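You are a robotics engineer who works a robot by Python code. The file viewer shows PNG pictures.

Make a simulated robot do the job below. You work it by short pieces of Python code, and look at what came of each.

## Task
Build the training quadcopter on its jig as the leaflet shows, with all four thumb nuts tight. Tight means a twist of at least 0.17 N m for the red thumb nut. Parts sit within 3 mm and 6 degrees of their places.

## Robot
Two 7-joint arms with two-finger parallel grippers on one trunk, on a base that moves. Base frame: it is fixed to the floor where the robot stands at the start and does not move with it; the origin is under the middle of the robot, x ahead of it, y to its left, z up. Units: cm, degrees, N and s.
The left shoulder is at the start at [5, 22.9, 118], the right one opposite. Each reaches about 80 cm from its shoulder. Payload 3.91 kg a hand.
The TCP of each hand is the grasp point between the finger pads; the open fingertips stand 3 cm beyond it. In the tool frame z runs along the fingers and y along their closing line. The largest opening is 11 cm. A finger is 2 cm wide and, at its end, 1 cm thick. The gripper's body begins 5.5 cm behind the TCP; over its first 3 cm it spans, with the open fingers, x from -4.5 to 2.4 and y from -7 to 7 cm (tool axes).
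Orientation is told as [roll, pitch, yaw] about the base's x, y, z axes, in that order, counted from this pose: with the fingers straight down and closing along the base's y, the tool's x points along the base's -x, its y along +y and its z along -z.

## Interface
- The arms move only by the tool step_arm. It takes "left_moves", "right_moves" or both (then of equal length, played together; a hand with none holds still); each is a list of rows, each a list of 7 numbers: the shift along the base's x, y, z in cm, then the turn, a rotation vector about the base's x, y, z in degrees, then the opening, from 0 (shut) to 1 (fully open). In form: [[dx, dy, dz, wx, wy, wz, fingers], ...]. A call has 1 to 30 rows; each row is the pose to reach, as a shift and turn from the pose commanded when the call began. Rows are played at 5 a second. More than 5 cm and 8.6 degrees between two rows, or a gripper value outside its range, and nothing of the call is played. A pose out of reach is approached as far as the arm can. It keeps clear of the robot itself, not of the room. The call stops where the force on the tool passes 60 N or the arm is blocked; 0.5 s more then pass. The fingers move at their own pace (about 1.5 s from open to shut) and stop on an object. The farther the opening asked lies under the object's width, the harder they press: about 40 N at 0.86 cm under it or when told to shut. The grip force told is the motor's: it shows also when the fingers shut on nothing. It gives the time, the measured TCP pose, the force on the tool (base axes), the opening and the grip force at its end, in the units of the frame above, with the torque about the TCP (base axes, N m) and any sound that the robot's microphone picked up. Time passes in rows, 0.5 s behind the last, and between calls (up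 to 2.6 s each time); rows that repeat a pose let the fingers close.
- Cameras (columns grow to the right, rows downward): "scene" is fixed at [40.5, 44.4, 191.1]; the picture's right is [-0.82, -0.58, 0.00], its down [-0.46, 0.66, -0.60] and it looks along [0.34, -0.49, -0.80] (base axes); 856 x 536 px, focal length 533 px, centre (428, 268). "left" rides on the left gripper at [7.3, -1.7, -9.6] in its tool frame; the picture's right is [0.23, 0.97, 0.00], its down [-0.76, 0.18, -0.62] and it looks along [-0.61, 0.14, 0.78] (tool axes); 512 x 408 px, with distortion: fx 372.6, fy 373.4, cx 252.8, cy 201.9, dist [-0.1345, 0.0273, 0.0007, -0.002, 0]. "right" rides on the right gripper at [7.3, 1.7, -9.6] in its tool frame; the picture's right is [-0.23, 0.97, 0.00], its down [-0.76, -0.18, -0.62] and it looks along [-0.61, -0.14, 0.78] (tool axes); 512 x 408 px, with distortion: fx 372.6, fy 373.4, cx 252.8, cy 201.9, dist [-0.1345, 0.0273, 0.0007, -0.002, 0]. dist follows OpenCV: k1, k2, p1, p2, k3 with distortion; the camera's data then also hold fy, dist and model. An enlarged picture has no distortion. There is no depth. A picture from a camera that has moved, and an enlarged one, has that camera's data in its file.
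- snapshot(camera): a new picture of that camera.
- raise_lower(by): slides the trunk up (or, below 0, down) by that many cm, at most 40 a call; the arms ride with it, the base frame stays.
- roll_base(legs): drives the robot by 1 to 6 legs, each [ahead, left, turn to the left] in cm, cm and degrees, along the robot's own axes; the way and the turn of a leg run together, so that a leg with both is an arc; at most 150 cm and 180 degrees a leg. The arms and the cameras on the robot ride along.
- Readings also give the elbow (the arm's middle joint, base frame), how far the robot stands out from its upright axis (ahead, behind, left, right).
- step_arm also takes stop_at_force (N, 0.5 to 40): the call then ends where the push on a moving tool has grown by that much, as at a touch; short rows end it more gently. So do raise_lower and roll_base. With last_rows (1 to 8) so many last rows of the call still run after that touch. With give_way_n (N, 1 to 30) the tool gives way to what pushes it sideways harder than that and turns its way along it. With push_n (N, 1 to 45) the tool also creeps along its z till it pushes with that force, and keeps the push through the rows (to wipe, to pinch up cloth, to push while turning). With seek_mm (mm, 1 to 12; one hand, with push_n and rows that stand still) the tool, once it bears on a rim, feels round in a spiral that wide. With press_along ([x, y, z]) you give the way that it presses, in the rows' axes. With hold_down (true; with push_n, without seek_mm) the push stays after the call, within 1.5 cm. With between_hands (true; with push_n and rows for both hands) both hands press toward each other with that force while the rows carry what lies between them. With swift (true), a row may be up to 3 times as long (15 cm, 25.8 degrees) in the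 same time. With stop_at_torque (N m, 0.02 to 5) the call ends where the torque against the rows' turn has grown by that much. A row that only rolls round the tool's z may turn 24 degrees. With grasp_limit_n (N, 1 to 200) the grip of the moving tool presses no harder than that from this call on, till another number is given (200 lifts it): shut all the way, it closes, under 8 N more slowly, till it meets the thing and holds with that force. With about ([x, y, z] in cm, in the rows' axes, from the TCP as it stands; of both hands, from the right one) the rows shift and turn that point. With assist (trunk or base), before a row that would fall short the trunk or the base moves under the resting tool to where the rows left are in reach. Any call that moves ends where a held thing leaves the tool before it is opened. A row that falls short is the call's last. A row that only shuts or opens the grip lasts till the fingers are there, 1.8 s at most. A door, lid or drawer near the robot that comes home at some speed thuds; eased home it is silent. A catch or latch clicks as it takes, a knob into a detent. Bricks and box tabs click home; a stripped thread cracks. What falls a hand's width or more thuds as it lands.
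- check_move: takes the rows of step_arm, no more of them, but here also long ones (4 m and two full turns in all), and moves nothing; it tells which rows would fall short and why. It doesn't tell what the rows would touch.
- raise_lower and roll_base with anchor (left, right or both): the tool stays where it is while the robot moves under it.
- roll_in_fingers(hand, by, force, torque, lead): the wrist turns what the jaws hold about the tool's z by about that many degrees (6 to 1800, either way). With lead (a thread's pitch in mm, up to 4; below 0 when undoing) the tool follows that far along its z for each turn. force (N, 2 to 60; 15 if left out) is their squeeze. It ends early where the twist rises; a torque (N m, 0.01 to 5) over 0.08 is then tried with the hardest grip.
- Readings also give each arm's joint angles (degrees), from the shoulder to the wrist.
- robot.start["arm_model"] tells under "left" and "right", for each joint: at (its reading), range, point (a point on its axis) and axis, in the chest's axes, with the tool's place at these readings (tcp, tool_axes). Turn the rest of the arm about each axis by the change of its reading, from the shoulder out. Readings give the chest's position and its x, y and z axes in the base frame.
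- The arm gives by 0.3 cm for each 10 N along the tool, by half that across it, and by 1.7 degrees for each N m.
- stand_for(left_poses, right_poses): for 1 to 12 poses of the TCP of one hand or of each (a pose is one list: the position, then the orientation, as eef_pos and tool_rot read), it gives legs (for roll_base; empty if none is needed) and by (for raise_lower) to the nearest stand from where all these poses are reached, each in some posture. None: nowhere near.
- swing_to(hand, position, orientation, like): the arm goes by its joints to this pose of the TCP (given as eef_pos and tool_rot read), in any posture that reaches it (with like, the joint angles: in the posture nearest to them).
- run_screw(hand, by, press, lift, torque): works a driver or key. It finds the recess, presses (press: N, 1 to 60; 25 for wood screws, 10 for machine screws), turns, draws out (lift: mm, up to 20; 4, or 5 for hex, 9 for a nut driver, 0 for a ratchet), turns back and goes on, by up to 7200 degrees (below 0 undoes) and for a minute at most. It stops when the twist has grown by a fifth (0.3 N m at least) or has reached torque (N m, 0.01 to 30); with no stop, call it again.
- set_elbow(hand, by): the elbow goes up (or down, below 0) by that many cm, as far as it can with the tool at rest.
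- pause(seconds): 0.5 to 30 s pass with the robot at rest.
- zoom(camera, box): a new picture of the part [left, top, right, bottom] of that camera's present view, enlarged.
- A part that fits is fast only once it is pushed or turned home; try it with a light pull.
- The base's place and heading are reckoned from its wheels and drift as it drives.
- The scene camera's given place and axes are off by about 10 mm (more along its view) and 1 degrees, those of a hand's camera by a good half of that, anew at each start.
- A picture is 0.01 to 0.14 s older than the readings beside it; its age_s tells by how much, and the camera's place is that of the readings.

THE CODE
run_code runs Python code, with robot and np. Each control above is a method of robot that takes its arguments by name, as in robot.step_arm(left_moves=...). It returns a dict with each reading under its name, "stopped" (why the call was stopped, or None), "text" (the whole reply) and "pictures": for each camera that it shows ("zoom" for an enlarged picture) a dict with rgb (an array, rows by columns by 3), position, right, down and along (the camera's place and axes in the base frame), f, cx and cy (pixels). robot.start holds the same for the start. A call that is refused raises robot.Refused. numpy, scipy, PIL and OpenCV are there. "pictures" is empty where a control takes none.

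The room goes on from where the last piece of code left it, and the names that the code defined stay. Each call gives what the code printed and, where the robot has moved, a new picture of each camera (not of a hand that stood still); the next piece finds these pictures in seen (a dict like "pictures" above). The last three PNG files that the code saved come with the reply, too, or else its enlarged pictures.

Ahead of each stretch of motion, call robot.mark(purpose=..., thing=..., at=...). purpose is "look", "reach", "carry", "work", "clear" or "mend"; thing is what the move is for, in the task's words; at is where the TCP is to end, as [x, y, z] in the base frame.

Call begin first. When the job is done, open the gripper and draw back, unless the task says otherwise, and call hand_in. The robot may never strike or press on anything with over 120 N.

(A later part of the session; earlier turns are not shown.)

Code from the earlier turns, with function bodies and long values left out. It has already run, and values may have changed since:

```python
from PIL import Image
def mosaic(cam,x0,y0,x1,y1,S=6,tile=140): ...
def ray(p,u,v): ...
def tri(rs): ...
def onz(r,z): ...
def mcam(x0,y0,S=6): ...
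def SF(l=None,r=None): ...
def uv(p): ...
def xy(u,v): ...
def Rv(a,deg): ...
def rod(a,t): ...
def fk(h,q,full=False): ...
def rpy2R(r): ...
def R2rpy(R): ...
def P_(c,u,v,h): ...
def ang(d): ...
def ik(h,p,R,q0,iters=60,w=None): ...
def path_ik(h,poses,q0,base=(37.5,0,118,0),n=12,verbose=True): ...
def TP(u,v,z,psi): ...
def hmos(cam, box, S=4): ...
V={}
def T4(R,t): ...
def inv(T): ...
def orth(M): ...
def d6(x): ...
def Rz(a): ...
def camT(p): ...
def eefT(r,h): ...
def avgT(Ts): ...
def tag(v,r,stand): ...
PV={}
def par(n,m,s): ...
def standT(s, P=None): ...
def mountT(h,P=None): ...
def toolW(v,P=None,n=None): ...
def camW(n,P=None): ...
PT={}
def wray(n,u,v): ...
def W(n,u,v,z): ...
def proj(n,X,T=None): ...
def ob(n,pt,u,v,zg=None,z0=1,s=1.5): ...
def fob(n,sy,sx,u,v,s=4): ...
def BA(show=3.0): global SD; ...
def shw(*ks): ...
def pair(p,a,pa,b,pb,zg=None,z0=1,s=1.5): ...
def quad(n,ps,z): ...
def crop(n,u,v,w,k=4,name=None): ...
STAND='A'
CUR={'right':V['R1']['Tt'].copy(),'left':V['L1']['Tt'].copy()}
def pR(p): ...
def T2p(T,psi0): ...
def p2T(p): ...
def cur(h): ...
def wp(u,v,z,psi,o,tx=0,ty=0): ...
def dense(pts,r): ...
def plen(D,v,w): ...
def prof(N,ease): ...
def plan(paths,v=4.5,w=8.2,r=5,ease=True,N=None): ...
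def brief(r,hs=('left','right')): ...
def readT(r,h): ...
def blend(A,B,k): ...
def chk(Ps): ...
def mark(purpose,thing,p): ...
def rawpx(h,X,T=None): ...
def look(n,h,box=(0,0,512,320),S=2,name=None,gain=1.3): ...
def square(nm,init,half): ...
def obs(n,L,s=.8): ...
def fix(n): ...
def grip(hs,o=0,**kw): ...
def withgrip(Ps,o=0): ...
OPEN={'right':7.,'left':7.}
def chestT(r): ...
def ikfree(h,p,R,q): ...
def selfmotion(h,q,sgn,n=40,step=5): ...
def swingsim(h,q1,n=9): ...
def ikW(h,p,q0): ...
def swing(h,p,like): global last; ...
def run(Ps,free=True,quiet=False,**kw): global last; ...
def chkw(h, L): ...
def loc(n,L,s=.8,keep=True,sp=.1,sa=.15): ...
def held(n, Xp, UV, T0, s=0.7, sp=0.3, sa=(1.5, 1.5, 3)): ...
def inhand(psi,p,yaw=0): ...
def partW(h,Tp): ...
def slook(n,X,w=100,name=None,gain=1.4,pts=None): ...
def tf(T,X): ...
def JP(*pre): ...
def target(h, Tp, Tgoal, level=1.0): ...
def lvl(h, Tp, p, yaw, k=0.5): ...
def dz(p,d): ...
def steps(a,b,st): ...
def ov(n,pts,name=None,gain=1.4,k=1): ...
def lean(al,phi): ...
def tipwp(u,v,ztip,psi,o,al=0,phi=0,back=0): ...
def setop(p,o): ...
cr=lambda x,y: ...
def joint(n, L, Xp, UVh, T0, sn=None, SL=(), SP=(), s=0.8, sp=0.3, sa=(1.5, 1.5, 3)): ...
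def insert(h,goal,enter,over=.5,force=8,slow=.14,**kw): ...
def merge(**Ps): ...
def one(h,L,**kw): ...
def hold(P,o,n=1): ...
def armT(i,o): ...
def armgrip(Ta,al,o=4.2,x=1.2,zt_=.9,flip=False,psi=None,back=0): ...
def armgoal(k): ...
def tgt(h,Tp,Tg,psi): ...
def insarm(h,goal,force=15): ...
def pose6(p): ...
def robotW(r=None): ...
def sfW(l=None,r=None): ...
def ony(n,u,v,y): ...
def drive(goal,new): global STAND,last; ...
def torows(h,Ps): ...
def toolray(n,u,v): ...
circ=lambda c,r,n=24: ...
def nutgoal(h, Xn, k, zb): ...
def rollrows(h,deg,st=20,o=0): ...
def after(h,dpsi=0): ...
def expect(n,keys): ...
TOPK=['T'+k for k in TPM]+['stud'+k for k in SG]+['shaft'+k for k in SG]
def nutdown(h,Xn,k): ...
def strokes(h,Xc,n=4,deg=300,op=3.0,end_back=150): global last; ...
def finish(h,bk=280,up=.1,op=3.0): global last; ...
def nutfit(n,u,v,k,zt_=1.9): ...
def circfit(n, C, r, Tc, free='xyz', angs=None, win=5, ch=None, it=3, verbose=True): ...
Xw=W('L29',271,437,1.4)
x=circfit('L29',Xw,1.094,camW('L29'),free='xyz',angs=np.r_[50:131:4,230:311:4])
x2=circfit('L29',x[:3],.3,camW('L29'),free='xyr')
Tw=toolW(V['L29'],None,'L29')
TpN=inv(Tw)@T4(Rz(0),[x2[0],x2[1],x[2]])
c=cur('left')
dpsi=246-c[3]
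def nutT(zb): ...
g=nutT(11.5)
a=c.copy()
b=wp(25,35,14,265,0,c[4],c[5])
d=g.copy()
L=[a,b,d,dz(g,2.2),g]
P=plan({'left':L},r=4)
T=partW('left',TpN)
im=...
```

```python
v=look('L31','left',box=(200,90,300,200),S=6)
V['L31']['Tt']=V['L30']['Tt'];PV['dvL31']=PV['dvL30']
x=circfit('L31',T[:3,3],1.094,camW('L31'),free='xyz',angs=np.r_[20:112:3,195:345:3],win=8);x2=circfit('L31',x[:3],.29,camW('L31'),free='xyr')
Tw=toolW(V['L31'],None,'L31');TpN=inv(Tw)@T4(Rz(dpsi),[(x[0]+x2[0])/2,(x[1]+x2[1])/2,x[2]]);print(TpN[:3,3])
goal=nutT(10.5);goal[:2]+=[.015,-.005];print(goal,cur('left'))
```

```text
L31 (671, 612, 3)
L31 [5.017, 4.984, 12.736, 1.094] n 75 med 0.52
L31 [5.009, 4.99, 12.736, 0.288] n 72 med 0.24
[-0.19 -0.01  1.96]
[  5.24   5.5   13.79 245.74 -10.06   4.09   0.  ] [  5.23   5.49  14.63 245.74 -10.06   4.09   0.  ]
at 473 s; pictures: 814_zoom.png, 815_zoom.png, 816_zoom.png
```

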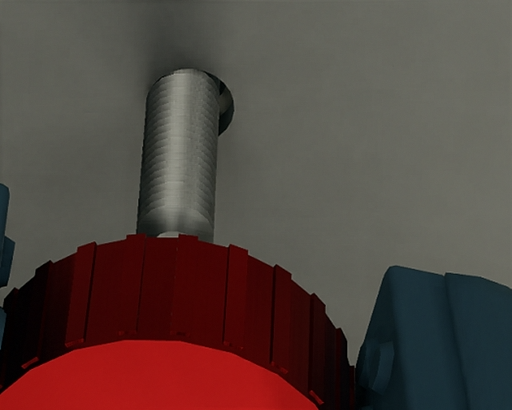

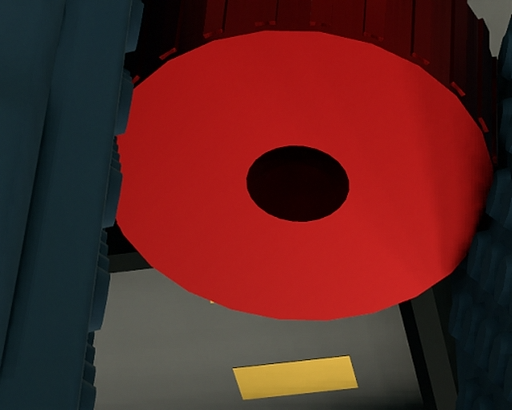

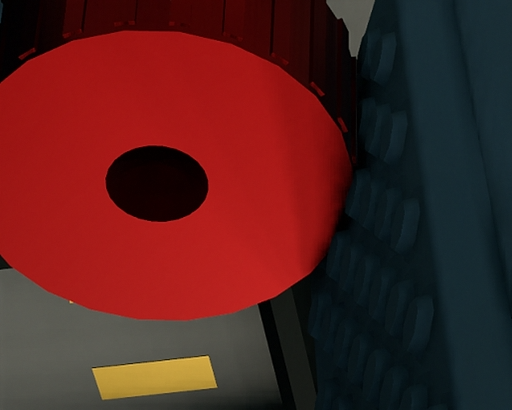

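```python
mark('carry','red thumb nut',dz(goal,-1.3))
rows=steps(cur('left'),dz(goal,.4),.25)+[dz(goal,.25)]+steps(dz(goal,.25),dz(goal,-.5),.11)+steps(dz(goal,-.5),dz(goal,-1.6),.15)
run({'left':np.array(rows)},stop_at_force=4);T=partW('left',TpN);print('nut bottom',T[2,3]-1.4)
v=look('L32','left',S=2.5,name='a.png',gain=1.4)
expect('L32',TOPK+['boltFR','rxp0','rxp1','rxp2','rxp3','pinF'])
```

```text
left read-pred [ 0.06 -0.02  0.29] 0.25 deg
t 477.6 stopped stopped in row 18 (left hand): the force on the tool changed by as much as was asked; the commanded pose now lies on the row's line, as far along as the tool got
 l [  5.3    5.48  12.49 245.77 -10.11   4.33] F[ 0.2 -0.9  1.1] M[0.05 0.08 0.02] w 2.08 g 40 q[ 71  56 -77 102 -97  79 161] chest z 119.1
 left joints allow a turn about the tool's z of: [330.0, -10.0]
 stops so far: 1
 stopped in row 18 (left hand): the force on the tool changed by as much as was asked; the commanded pose now lies on the row's line, as far along as the tool got
part at [ 5.07  4.97 10.6 ] rpy [ -0.14   0.21 -21.99]
nut bottom 9.195141086350894
L32 (899, 1430, 3)
[('Tc0', 685, 583), ('Tc1', 689, 596), ('Tc2', 640, 601), ('Tc3', 635, 588), ('Tc4', 697, 621), ('Tc5', 701, 633), ('Tc6', 654, 637), ('Tc7', 649, 625), ('TtL', 89, 586), ('TtR', 229, 720), ('TwLo', 145, 552), ('TwRo', 313, 731), ('TwLi', 191, 601), ('TwRi', 281, 697), ('TnL', 148, 580), ('TnR', 280, 716), ('ThFL', 688, 406), ('ThFR', 772, 736), ('ThNL', 128, 480), ('ThNR', 381, 764), ('studFL', 678, 470), ('studFR', 774, 794), ('studNL', 86, 545), ('studNR', 366, 820), ('boltFR', 1041, 645), ('rxp0', 989, 489), ('rxp1', 987, 553), ('rxp2', 927, 559), ('rxp3', 924, 497), ('pinF', 184, 695)]
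at 478 s; pictures: scene, left, a.png
```

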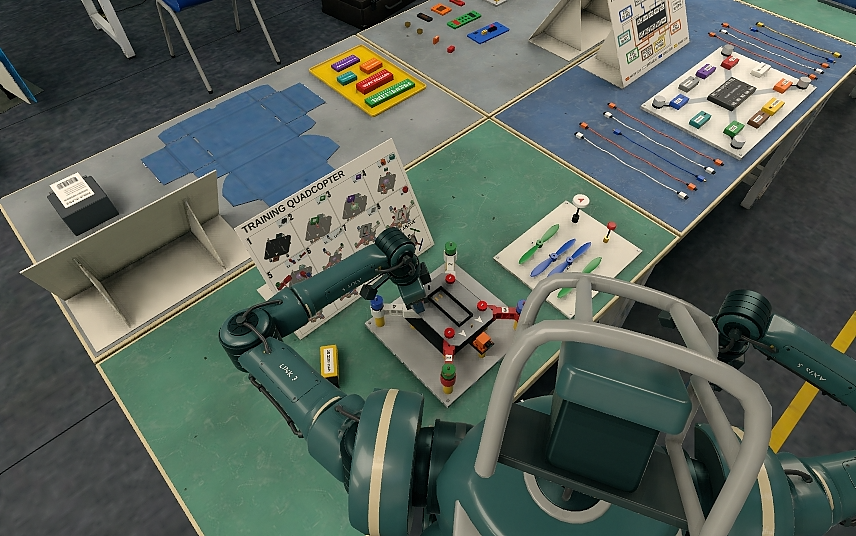

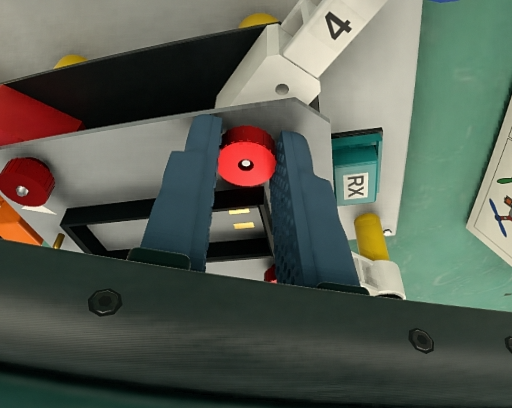

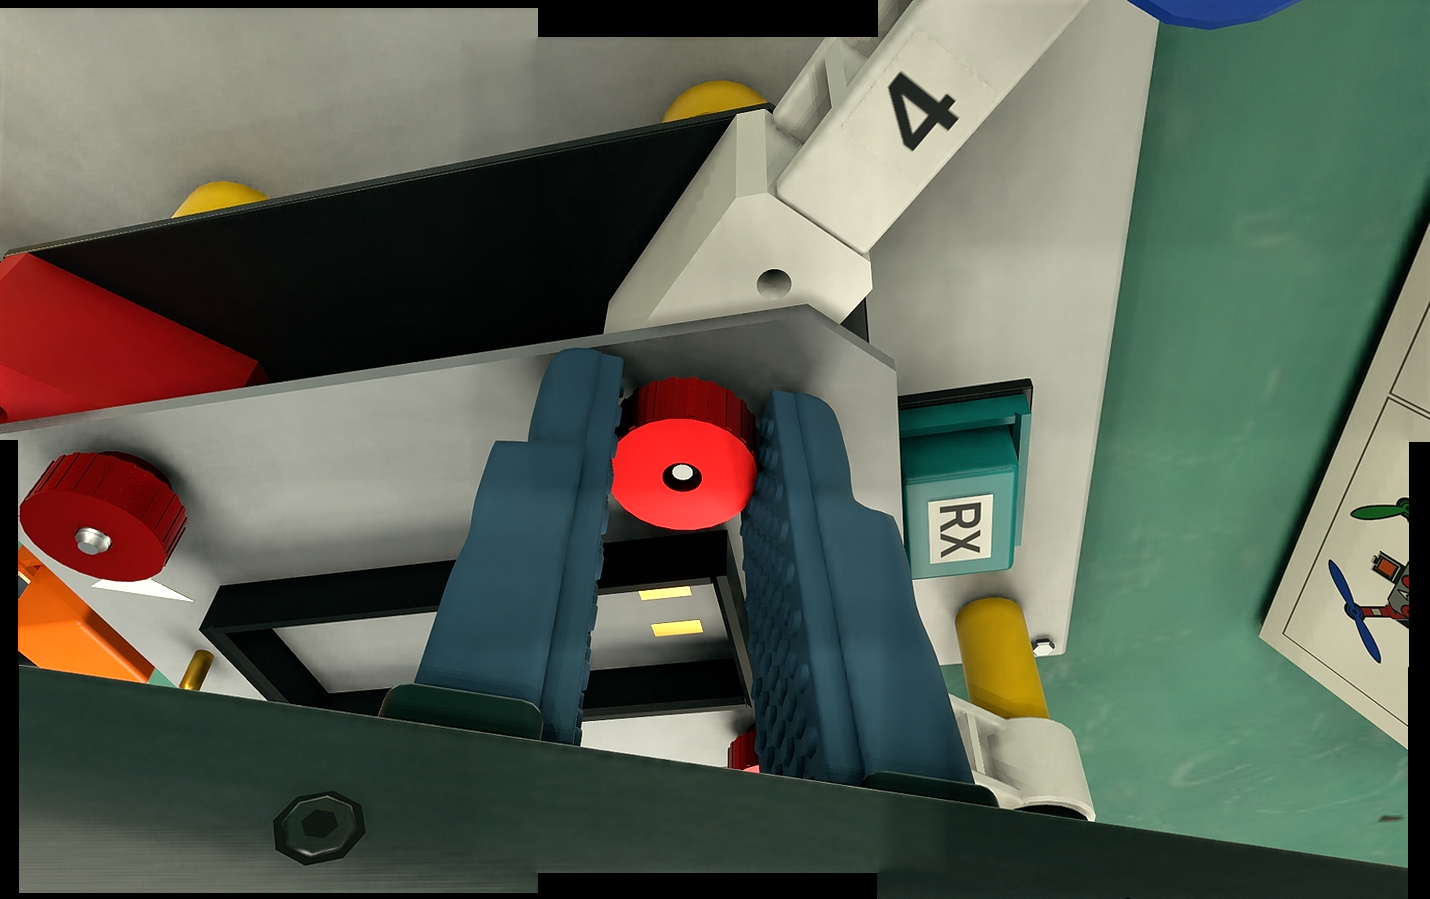

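```python
c=cur('left');g=wp(5.05,4.99,12.62,246,3.0)
mark('work','red thumb nut',g)
run({'left':np.array([setop(c,3.0),setop(.5*(c+g),3.0),g])},grasp_limit_n=20)
v=look('L33','left',box=(180,60,340,220),S=4,name='a.png',gain=1.5)
```

```text
left read-pred [ 0.04  0.05 -0.05] 0.18 deg
t 478.9 stopped None
 l [  5.09   5.04  12.57 246.15  -0.04  -0.09] F[ 0.3  0.7 -0.9] M[-0.02  0.    0.02] w 2.98 g 0 q[  75   49  -80   99 -100   90  165] chest z 119.1
 left joints allow a turn about the tool's z of: [330.0, -10.0]
 stops so far: 1
L33 (658, 662, 3)
at 479 s; pictures: scene, left, a.png
```

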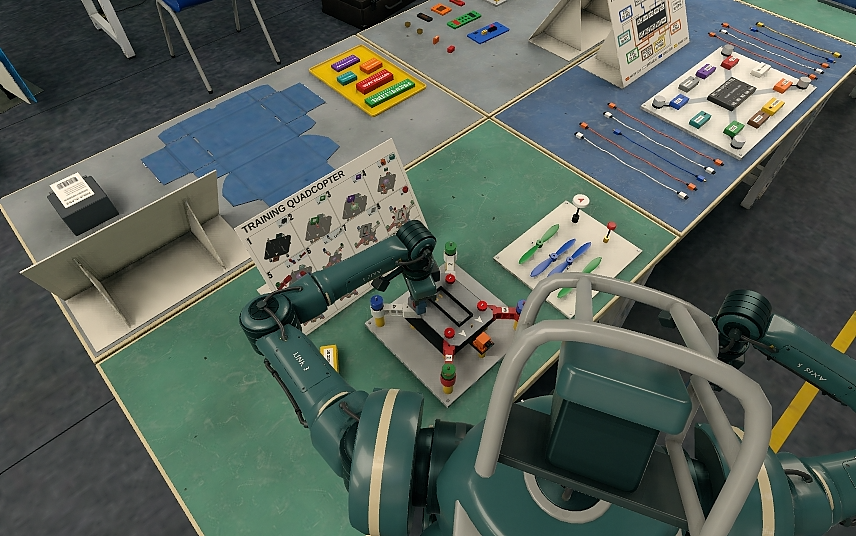

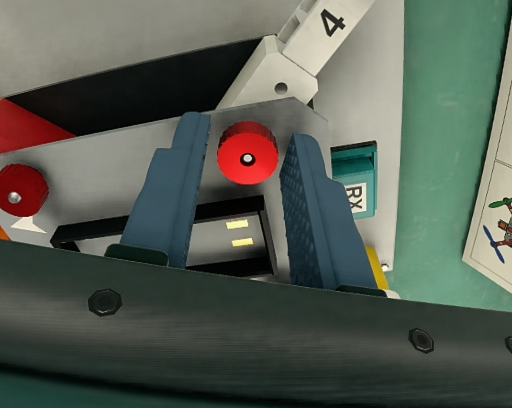

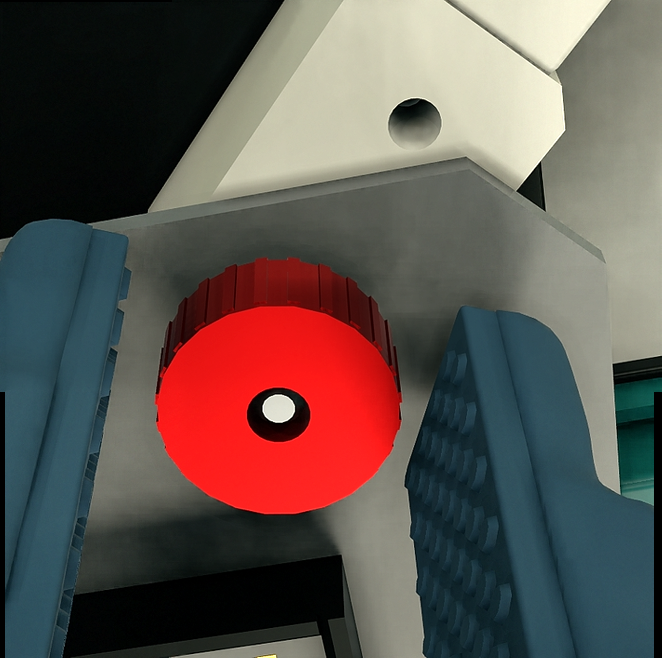

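```python
Xc=onz(toolray('L33',279,408),2.08);print(Xc)
h='left';o=3/11;sh=CUR[h][:3,:3]@np.array([Xc[0],Xc[1],0]);sh=[float(sh[0]),float(sh[1])] if np.linalg.norm(sh)>.06 else [0,0]
last=robot.step_arm(left_moves=[[*sh,0,0,0,0,0]],grasp_limit_n=20)
f=np.r_[np.cumsum([16]+[23.9]*11),300];g=np.linspace(0,300,14)[1:]
for i in range(4):
    last=robot.step_arm(left_moves=[[0,0,0 if i==0 else -.08*a/360,0,0,-float(a),0] for a in f],stop_at_torque=.12,grasp_limit_n=20,**({'push_n':3} if i==0 else {}))
    print(i,last['stopped'],T2p(inv(standT(STAND))@readT(last,h),0),last['left_wrist_force'],last['left_moment'],last['left_width'],last['left_joint angles'][6])
    if last['stopped'] or 'out of reach' in last['text'] or i==3: break
    d=.2 if i==0 else 0
    last=robot.step_arm(left_moves=[[0,0,d,0,0,0,o]]+[[0,0,d,0,0,float(a),o] for a in g]+[[0,0,d,0,0,300.,0]])
    print('  back',last['stopped'],T2p(inv(standT(STAND))@readT(last,h),0))
    if last['stopped'] or 'out of reach' in last['text']: break
OPEN[h]=0;after(h,last['left_joint angles'][6]-165)
v=look('L34','left',box=(180,60,340,220),S=4,name='a.png',gain=1.5)
```

```text
[0.06 0.02 2.08]
0 None [  5.06   5.02  12.42 -54.15  -0.07  -0.42] [1.2, 0.1, 2.5] [0.07, 0.02, 0.02] 2.12 -134.9
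  back None [   4.93    5.06   12.67 -113.75   -0.21   -0.23]
1 None [  5.03   5.07  12.63 -54.35   0.12  -0.16] [1.0, -2.2, -0.2] [-0.09, -0.07, -0.02] 2.08 -135.2
  back None [   5.      5.11   12.62 -113.95   -0.04   -0.09]
2 None [  4.99   5.03  12.51 -54.25  -0.08  -0.06] [-0.5, 0.3, 0.5] [0.03, -0.02, -0.01] 2.12 -135.0
  back None [   4.97    5.08   12.55 -113.75   -0.11   -0.5 ]
3 None [  4.96   5.05  12.48 -54.35   0.15  -0.38] [1.3, 0.0, 1.5] [0.0, 0.02, 0.03] 2.13 -134.9
t 504.8 stopped None
 l [  4.96   5.05  12.48 -54.35   0.15  -0.38] F[1.3 0.2 1.5] M[0.   0.02 0.03] w 2.13 g 18 q[  80   49  -87   99  -98   87 -135] chest z 119.3
 left joints allow a turn about the tool's z of: [30.0, -310.0]
 stops so far: 1
L34 (658, 662, 3)
at 505 s; pictures: scene, left, a.png
```

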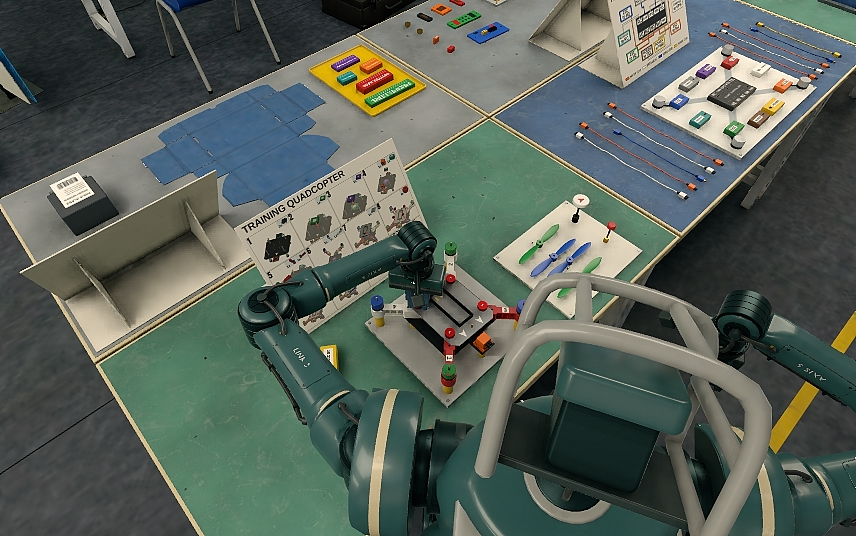

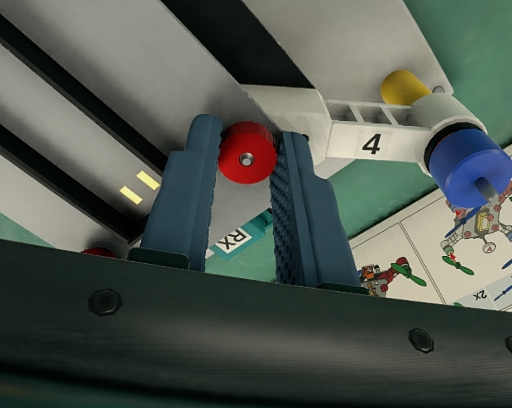

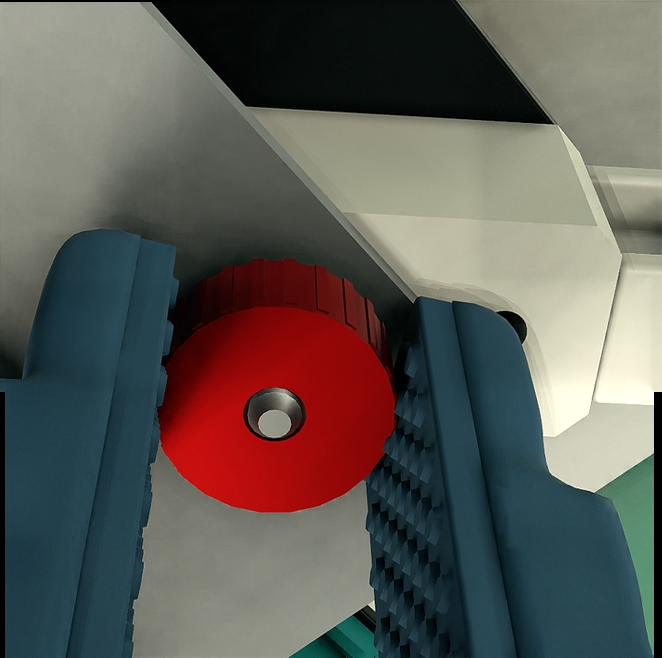

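```python
finish('left',bk=260,up=-.03)
v=look('L35','left',box=(180,60,340,220),S=4,name='a.png',gain=1.5)
```

```text
t 541.6 stopped the twist at the wrist rose to the torque asked for
 l [ 5.02  4.99 12.31 97.75 -0.1  -0.01] F[ 0.9 -0.6  0.3] M[-0.02  0.05 -0.02] w 3.37 g 0 q[  69   48  -73   99 -104   93   16] chest z 119.4
 stops so far: 1
 fingers rolled: 284.0
 strokes: 5
 stopped: the twist at the wrist rose to the torque asked for
L35 (658, 662, 3)
at 542 s; pictures: scene, left, a.png
```

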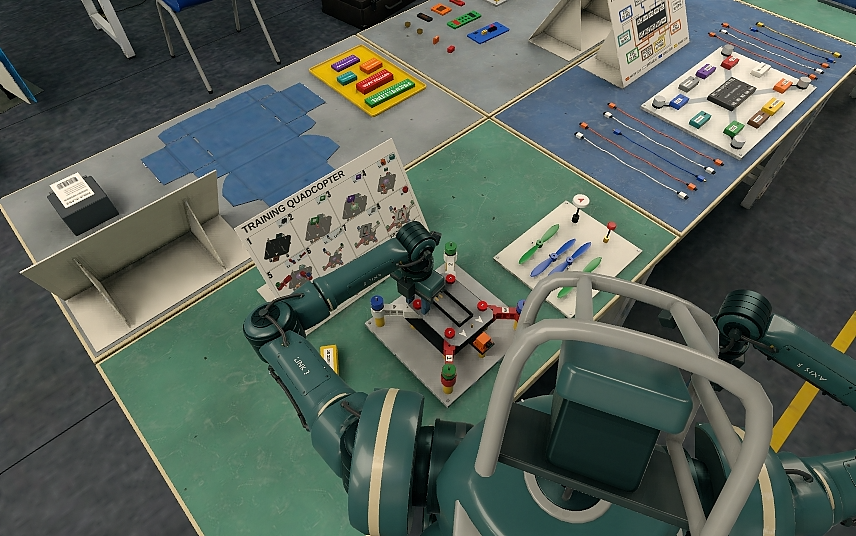

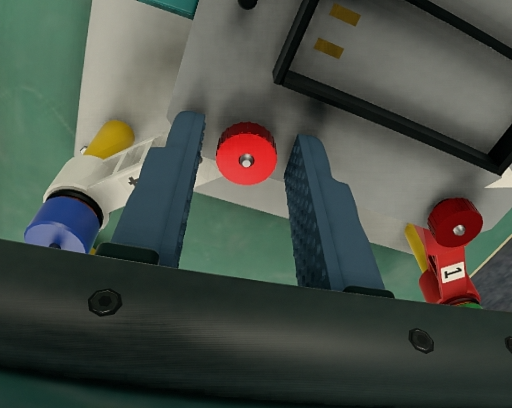

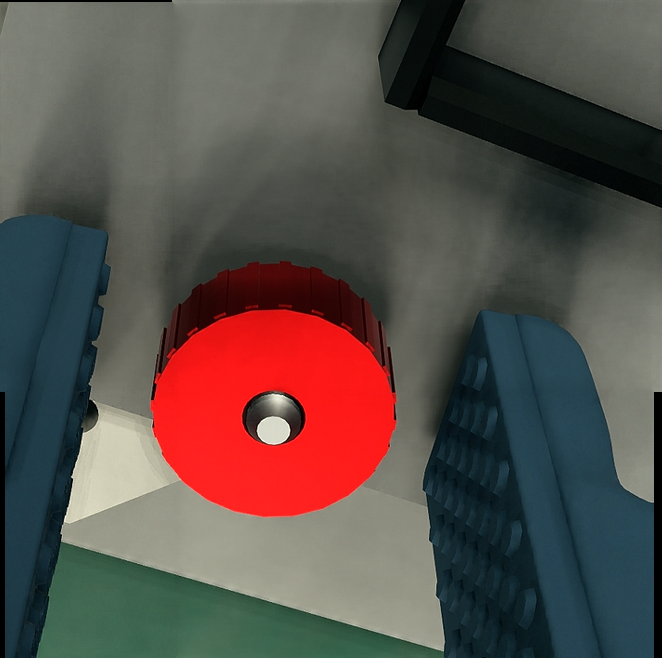

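```python
B=np.array([PT['bl%d'%i](PV) for i in range(4)]);print(B,B.mean(0),ang((B[2]-B[1])[:2]),ang((B[1]-B[0])[:2]))
c=cur('left');pre=wp(10.2,26.6,8.6,145,5.6)
L=[wp(c[0],c[1],16,c[3],3.4),wp(6.5,12,18,112,4.5),wp(9.5,23,15.5,137,5.6),pre]
chkw('left',L+[dz(pre,-4.2)])
P=plan({'left':L},r=4);print(np.round(P['left'],1))
```

```text
[[12.78 23.72  2.82]
 [ 7.86 27.13  2.82]
 [ 9.01 28.77  2.82]
 [13.94 25.35  2.82]] [10.9  26.24  2.82] 55.0 145.2
left 5 rows: every row is in reach
[[  5.1   5.3  14.4  98.3  -0.   -0.    3.4]
 [  5.7   8.3  16.9 104.4  -0.   -0.    3.9]
 [  6.5  11.9  17.5 112.    0.    0.    4.4]
 [  7.4  15.4  17.2 119.7   0.    0.    4.8]
 [  8.3  18.7  16.5 127.3   0.    0.    5.2]
 [  9.2  22.1  15.2 134.9   0.    0.    5.5]
 [  9.8  24.8  12.1 140.9   0.    0.    5.6]
 [ 10.1  26.    9.7 143.7   0.    0.    5.6]
 [ 10.2  26.6   8.6 145.    0.    0.    5.6]]
at 542 s; pictures: scene
```

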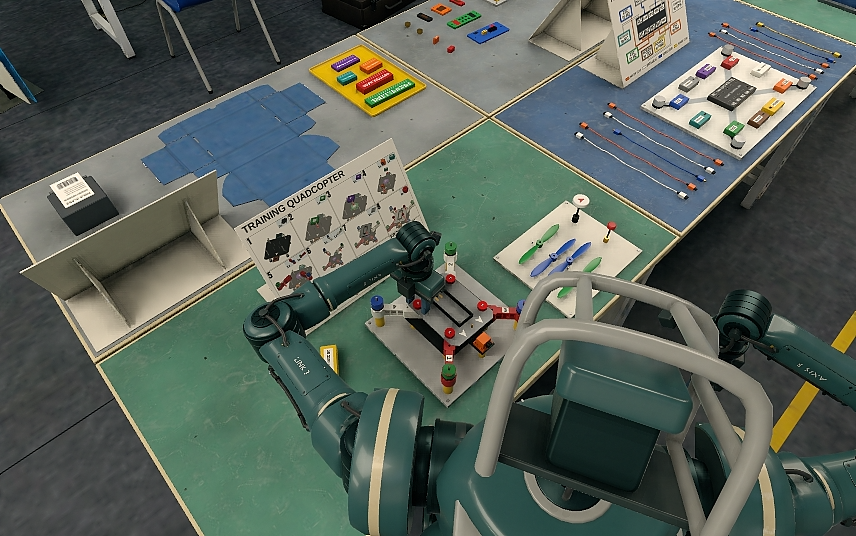

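```python
mark('reach','battery',dz(pre,-4.2))
run(P,grasp_limit_n=200)
v=look('L36','left',S=2.5,name='a.png',gain=1.3)
expect('L36',['bl0','bl1','bl2','bl3'])
z=robot.zoom(camera='scene',box=[296,236,436,326]);Image.fromarray(z['pictures']['zoom']['rgb']).save('b.png')
```

```text
left read-pred [-0.09  0.15  0.09] 0.18 deg
t 544.0 stopped None
 l [ 10.11  26.75   8.69 145.15   0.08  -0.06] F[0.2 0.1 0.5] M[ 0.01  0.04 -0.02] w 5.60 g 0 q[  54   87  -72  116 -100   75   44] chest z 119.4
 left joints allow a turn about the tool's z of: [210.0, -120.0]
 stops so far: 1
L36 (899, 1430, 3)
[('bl0', 803, 131), ('bl1', 713, 460), ('bl2', 610, 440), ('bl3', 675, 98)]
at 544 s; pictures: scene, left, a.png, b.png
```

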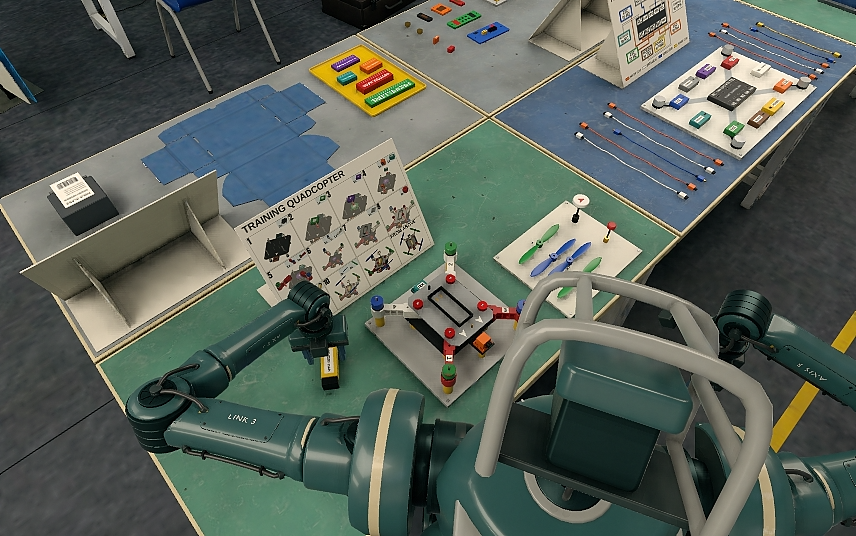

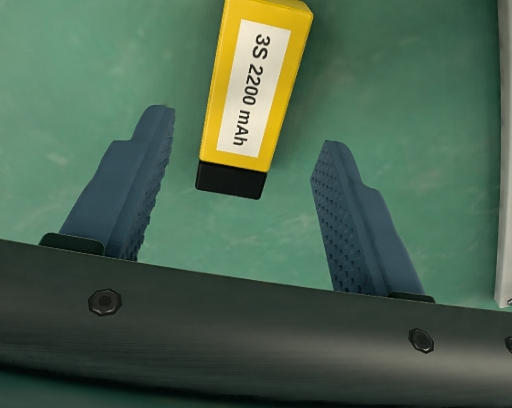

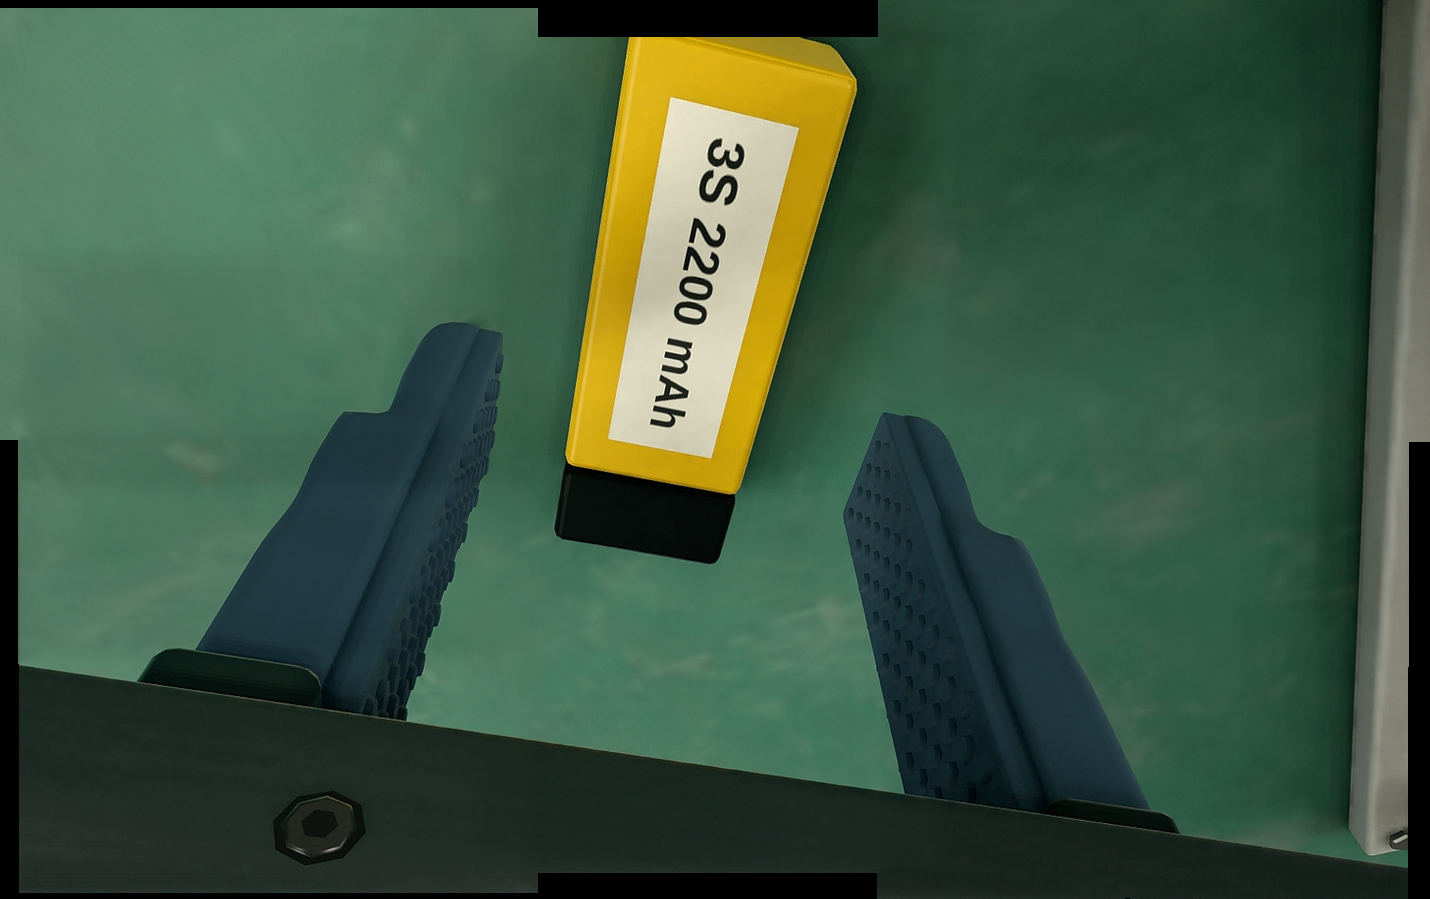

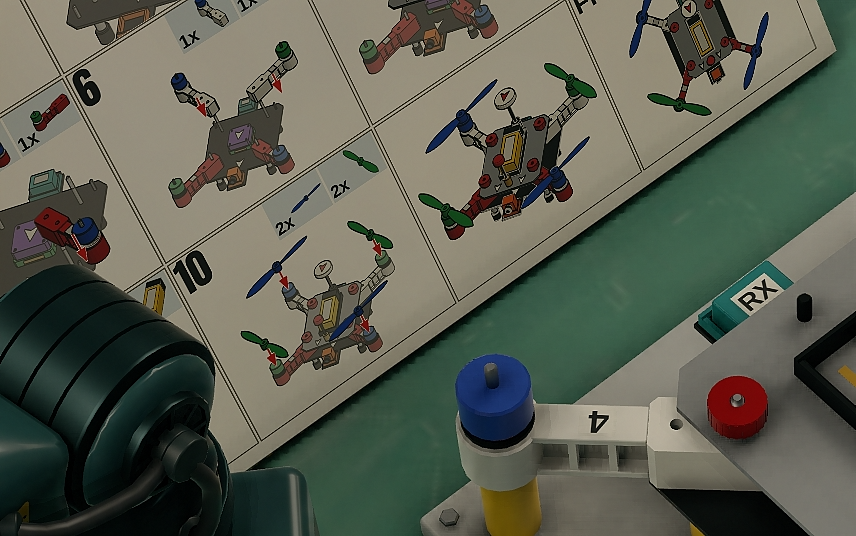

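```python
loc('L36',[('bl0',798.5,128),('bl1',711,458.7),('bl2',608.5,439),('bl3',670.5,97)],keep=False)
Bc=B.mean(0);Tl=T4(Rz(145.15),Bc)
for nm,px in dict(yR=(857,80),bR=(720,565),bL=(554.5,538),mR=(739,494),mL=(566.5,463),yE=(760,57),eR=(802,280),eL=(594,280)).items(): print(nm,tf(inv(Tl),W('L36',*px,2.72)))
v=look('L37','left',box=(200,0,340,220),S=4,name='a.png',gain=1.5)
```

```text
L36 dv [-0.02  0.05 -0.01 -0.03  0.03  0.25] res [[0.6, 0.9], [-0.0, -0.1], [-0.9, -0.3], [0.2, -0.5]]
fix left [ 10.09  26.71   8.66 144.86   0.04  -0.03   5.6 ]
yR [-3.81  1.66 -0.1 ]
bR [ 5.54  1.79 -0.1 ]
bL [ 5.59 -1.68 -0.1 ]
mR [ 3.73  1.75 -0.1 ]
mL [ 3.75 -1.68 -0.1 ]
yE [-3.79  0.17 -0.1 ]
eR [-0.7   1.73 -0.1 ]
eL [ 0.06 -1.71 -0.1 ]
L37 (923, 606, 3)
at 544 s; pictures: a.png
```

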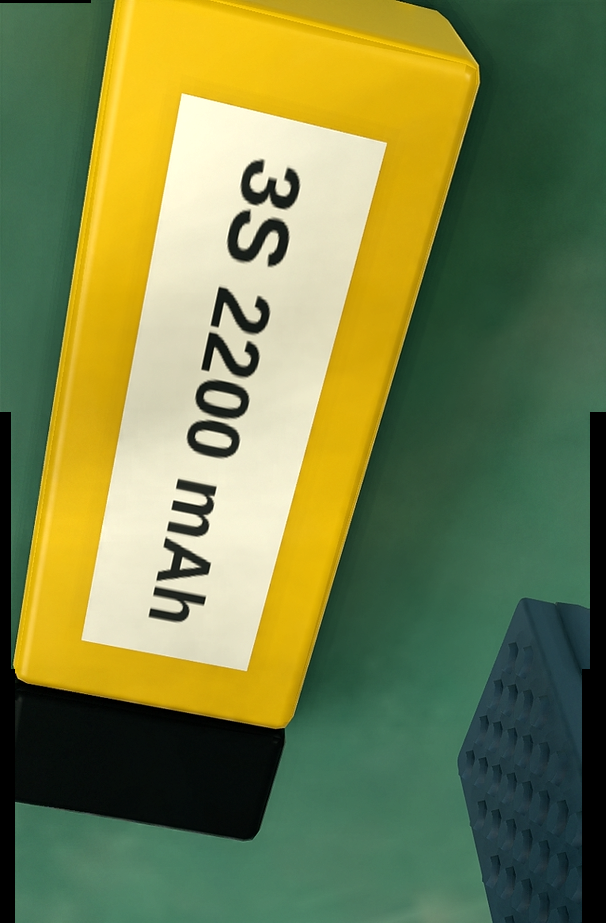

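```python
Tb=T4(Rz(145.25),[*tf(Tl,np.array([.9,0.01,0]))[:2],0]);print(Tb[:3,3])
g=wp(Tb[0,3],Tb[1,3],4.45,145.25,5.6);mark('reach','battery',g)
P=hold(one('left',[g],v=1.6),0);run({'left':P})
TpB=inv(inv(standT(STAND))@CUR['left'])@Tb;print(TpB[:3,3])
v=look('L38','left',S=2.5,name='a.png',gain=1.3)
BL=np.array([[-3.9,1,2.82],[2.1,1,2.82],[2.1,-1,2.82],[-3.9,-1,2.82]]);print(proj('L38',tf(Tb,BL)))
```

```text
[10.15 26.75  0.  ]
  left read-pred [ 0.15 -0.07 -0.07] 0.22 deg
t 546.0 stopped None
 l [ 10.31  26.68   4.38 145.05   0.08  -0.06] F[-0.8 -0.6  0.2] M[-0.02 -0.04 -0.01] w 3.43 g 40 q[  50   84  -75  112 -103   69   44] chest z 119.4
 left joints allow a turn about the tool's z of: [210.0, -120.0]
 stops so far: 1
[-0.    0.    4.45]
L38 (899, 1430, 3)
[[841.81 224.69]
 [721.35 605.54]
 [594.34 583.85]
 [675.13 185.67]]
at 546 s; pictures: scene, left, a.png
```

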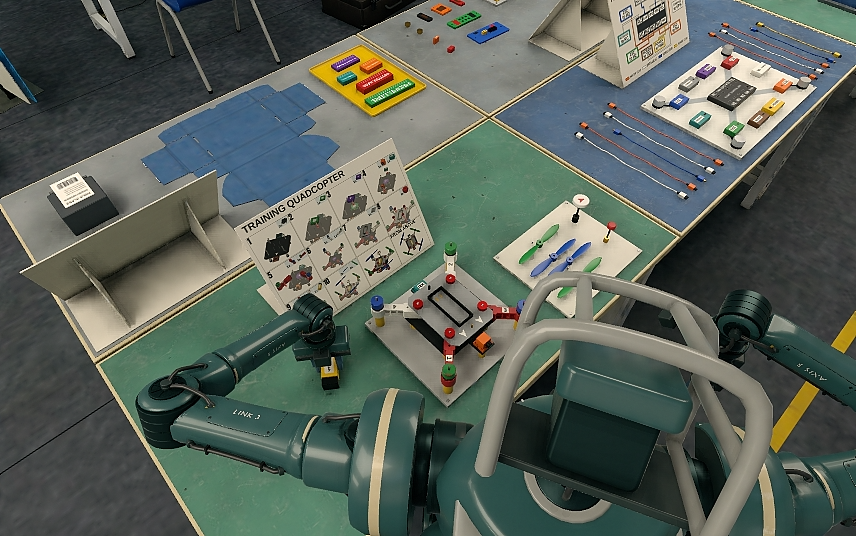

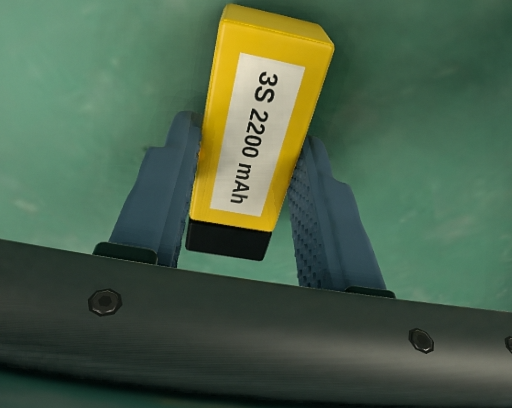

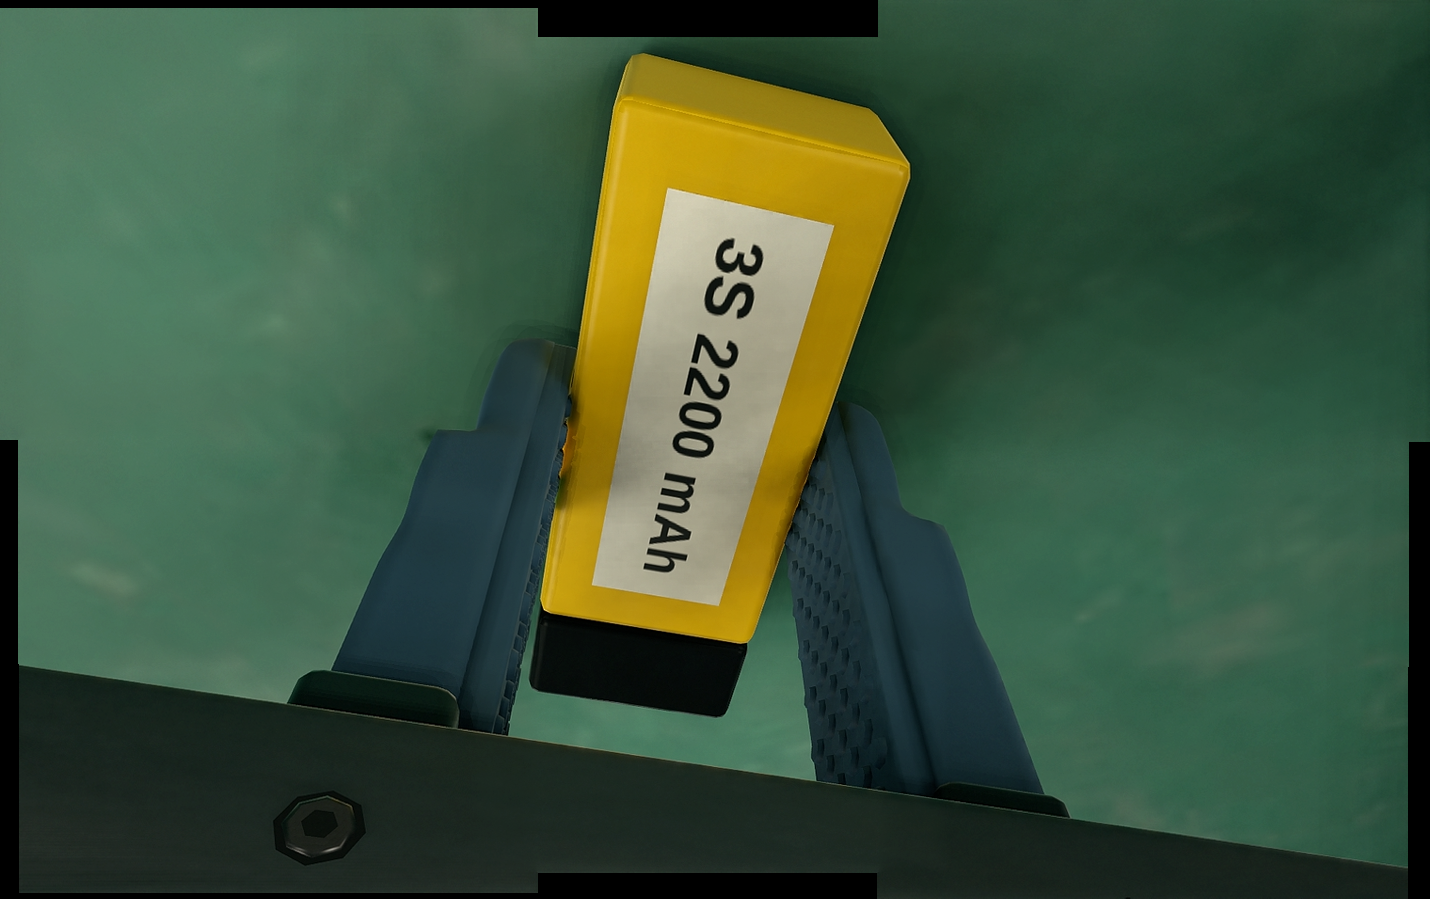

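```python
TpB=held('L38',BL,[(834,225),(718.5,606),(591.5,585),(667.5,187.5)],TpB,sa=(.4,.4,2))
def batT(z): return tgt('left',TpB,T4(Rz(0),[0,0,z]),0)
g=batT(11.2);print(g);c=cur('left')
L=[dz(c,5),wp(7.5,21.5,18.5,108,0),wp(2,5,18.8,22,0),dz(g,1.6),g]
chkw('left',L+[batT(8.8)]);P=plan({'left':L},r=4);print(np.round(P['left'],1))
mark('carry','battery',batT(8.9));run(P)
v=look('L39','left',S=2.5,name='a.png',gain=1.4)
expect('L39',TOPK+['boltFR','boltFL','rxp0','rxp1','rxp2','rxp3','pinF'])
```

```text
held d [ 0.08 -0.    0.01  0.01 -0.07  0.52] +- [0.03 0.02 0.03 0.33 0.29 0.09] res [[0.1, 0.1], [-0.0, -0.1], [0.0, 0.0], [-0.1, -0.0]]
[-0.07  0.   15.64 -0.52 -0.    0.07  0.  ]
left 6 rows: every row is in reach
[[ 10.1  26.7   6.6 145.1   0.    0.    0. ]
 [  9.8  26.   10.6 139.9   0.    0.    0. ]
 [  9.2  24.9  12.7 132.    0.    0.    0. ]
 [  8.6  23.8  14.6 124.1   0.    0.    0. ]
 [  8.1  22.7  16.5 116.2   0.    0.    0. ]
 [  7.5  21.5  18.  108.3   0.    0.    0. ]
 [  7.   20.1  18.5 100.5   0.    0.    0. ]
 [  6.5  18.5  18.6  92.6   0.    0.    0. ]
 [  6.   17.   18.6  84.7   0.    0.    0. ]
 [  5.5  15.5  18.6  76.8   0.    0.    0. ]
 [  5.   14.   18.6  68.9   0.    0.    0. ]
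 [  4.5  12.5  18.7  61.1   0.    0.    0. ]
 [  4.   11.   18.7  53.2   0.    0.    0. ]
 [  3.5   9.5  18.7  45.3   0.    0.    0. ]
 [  3.    8.   18.7  37.4   0.    0.    0. ]
 [  2.5   6.4  18.8  29.6  -0.    0.    0. ]
 [  1.9   4.9  18.6  21.7  -0.    0.    0. ]
 [  1.2   3.2  18.2  13.8  -0.    0.    0. ]
 [  0.5   1.4  17.7   5.9  -0.    0.1   0. ]
 [  0.1   0.3  16.8   0.8  -0.    0.1   0. ]
 [ -0.1   0.   15.6  -0.5  -0.    0.1   0. ]]
  left read-pred [-0.02 -0.12 -0.03] 0.21 deg
t 550.6 stopped None
 l [-0.09 -0.12 15.61 -0.45  0.1  -0.1 ] F[ 0.4  0.2 -1.5] M[-0.02 -0.01  0.01] w 3.41 g 40 q[  74   37  -73   96 -102   98  -74] chest z 119.4
 left joints allow a turn about the tool's z of: [90.0, -250.0]
 stops so far: 1
L39 (899, 1430, 3)
[('Tc0', 681, 518), ('Tc1', 663, 515), ('Tc2', 672, 476), ('Tc3', 691, 479), ('Tc4', 625, 508), ('Tc5', 606, 505), ('Tc6', 614, 465), ('Tc7', 634, 468), ('TwLo', 980, 17), ('ThFL', 856, 584), ('ThFR', 401, 503), ('ThNL', 1058, 110), ('studFL', 870, 628), ('studFR', 386, 548), ('studNL', 1091, 130), ('shaftFL', 1039, 898), ('shaftFR', 61, 777), ('boltFR', 193, 532), ('boltFL', 975, 659), ('rxp0', 645, 671), ('rxp1', 575, 661), ('rxp2', 582, 627), ('rxp3', 653, 637)]
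at 551 s; pictures: scene, left, a.png
```

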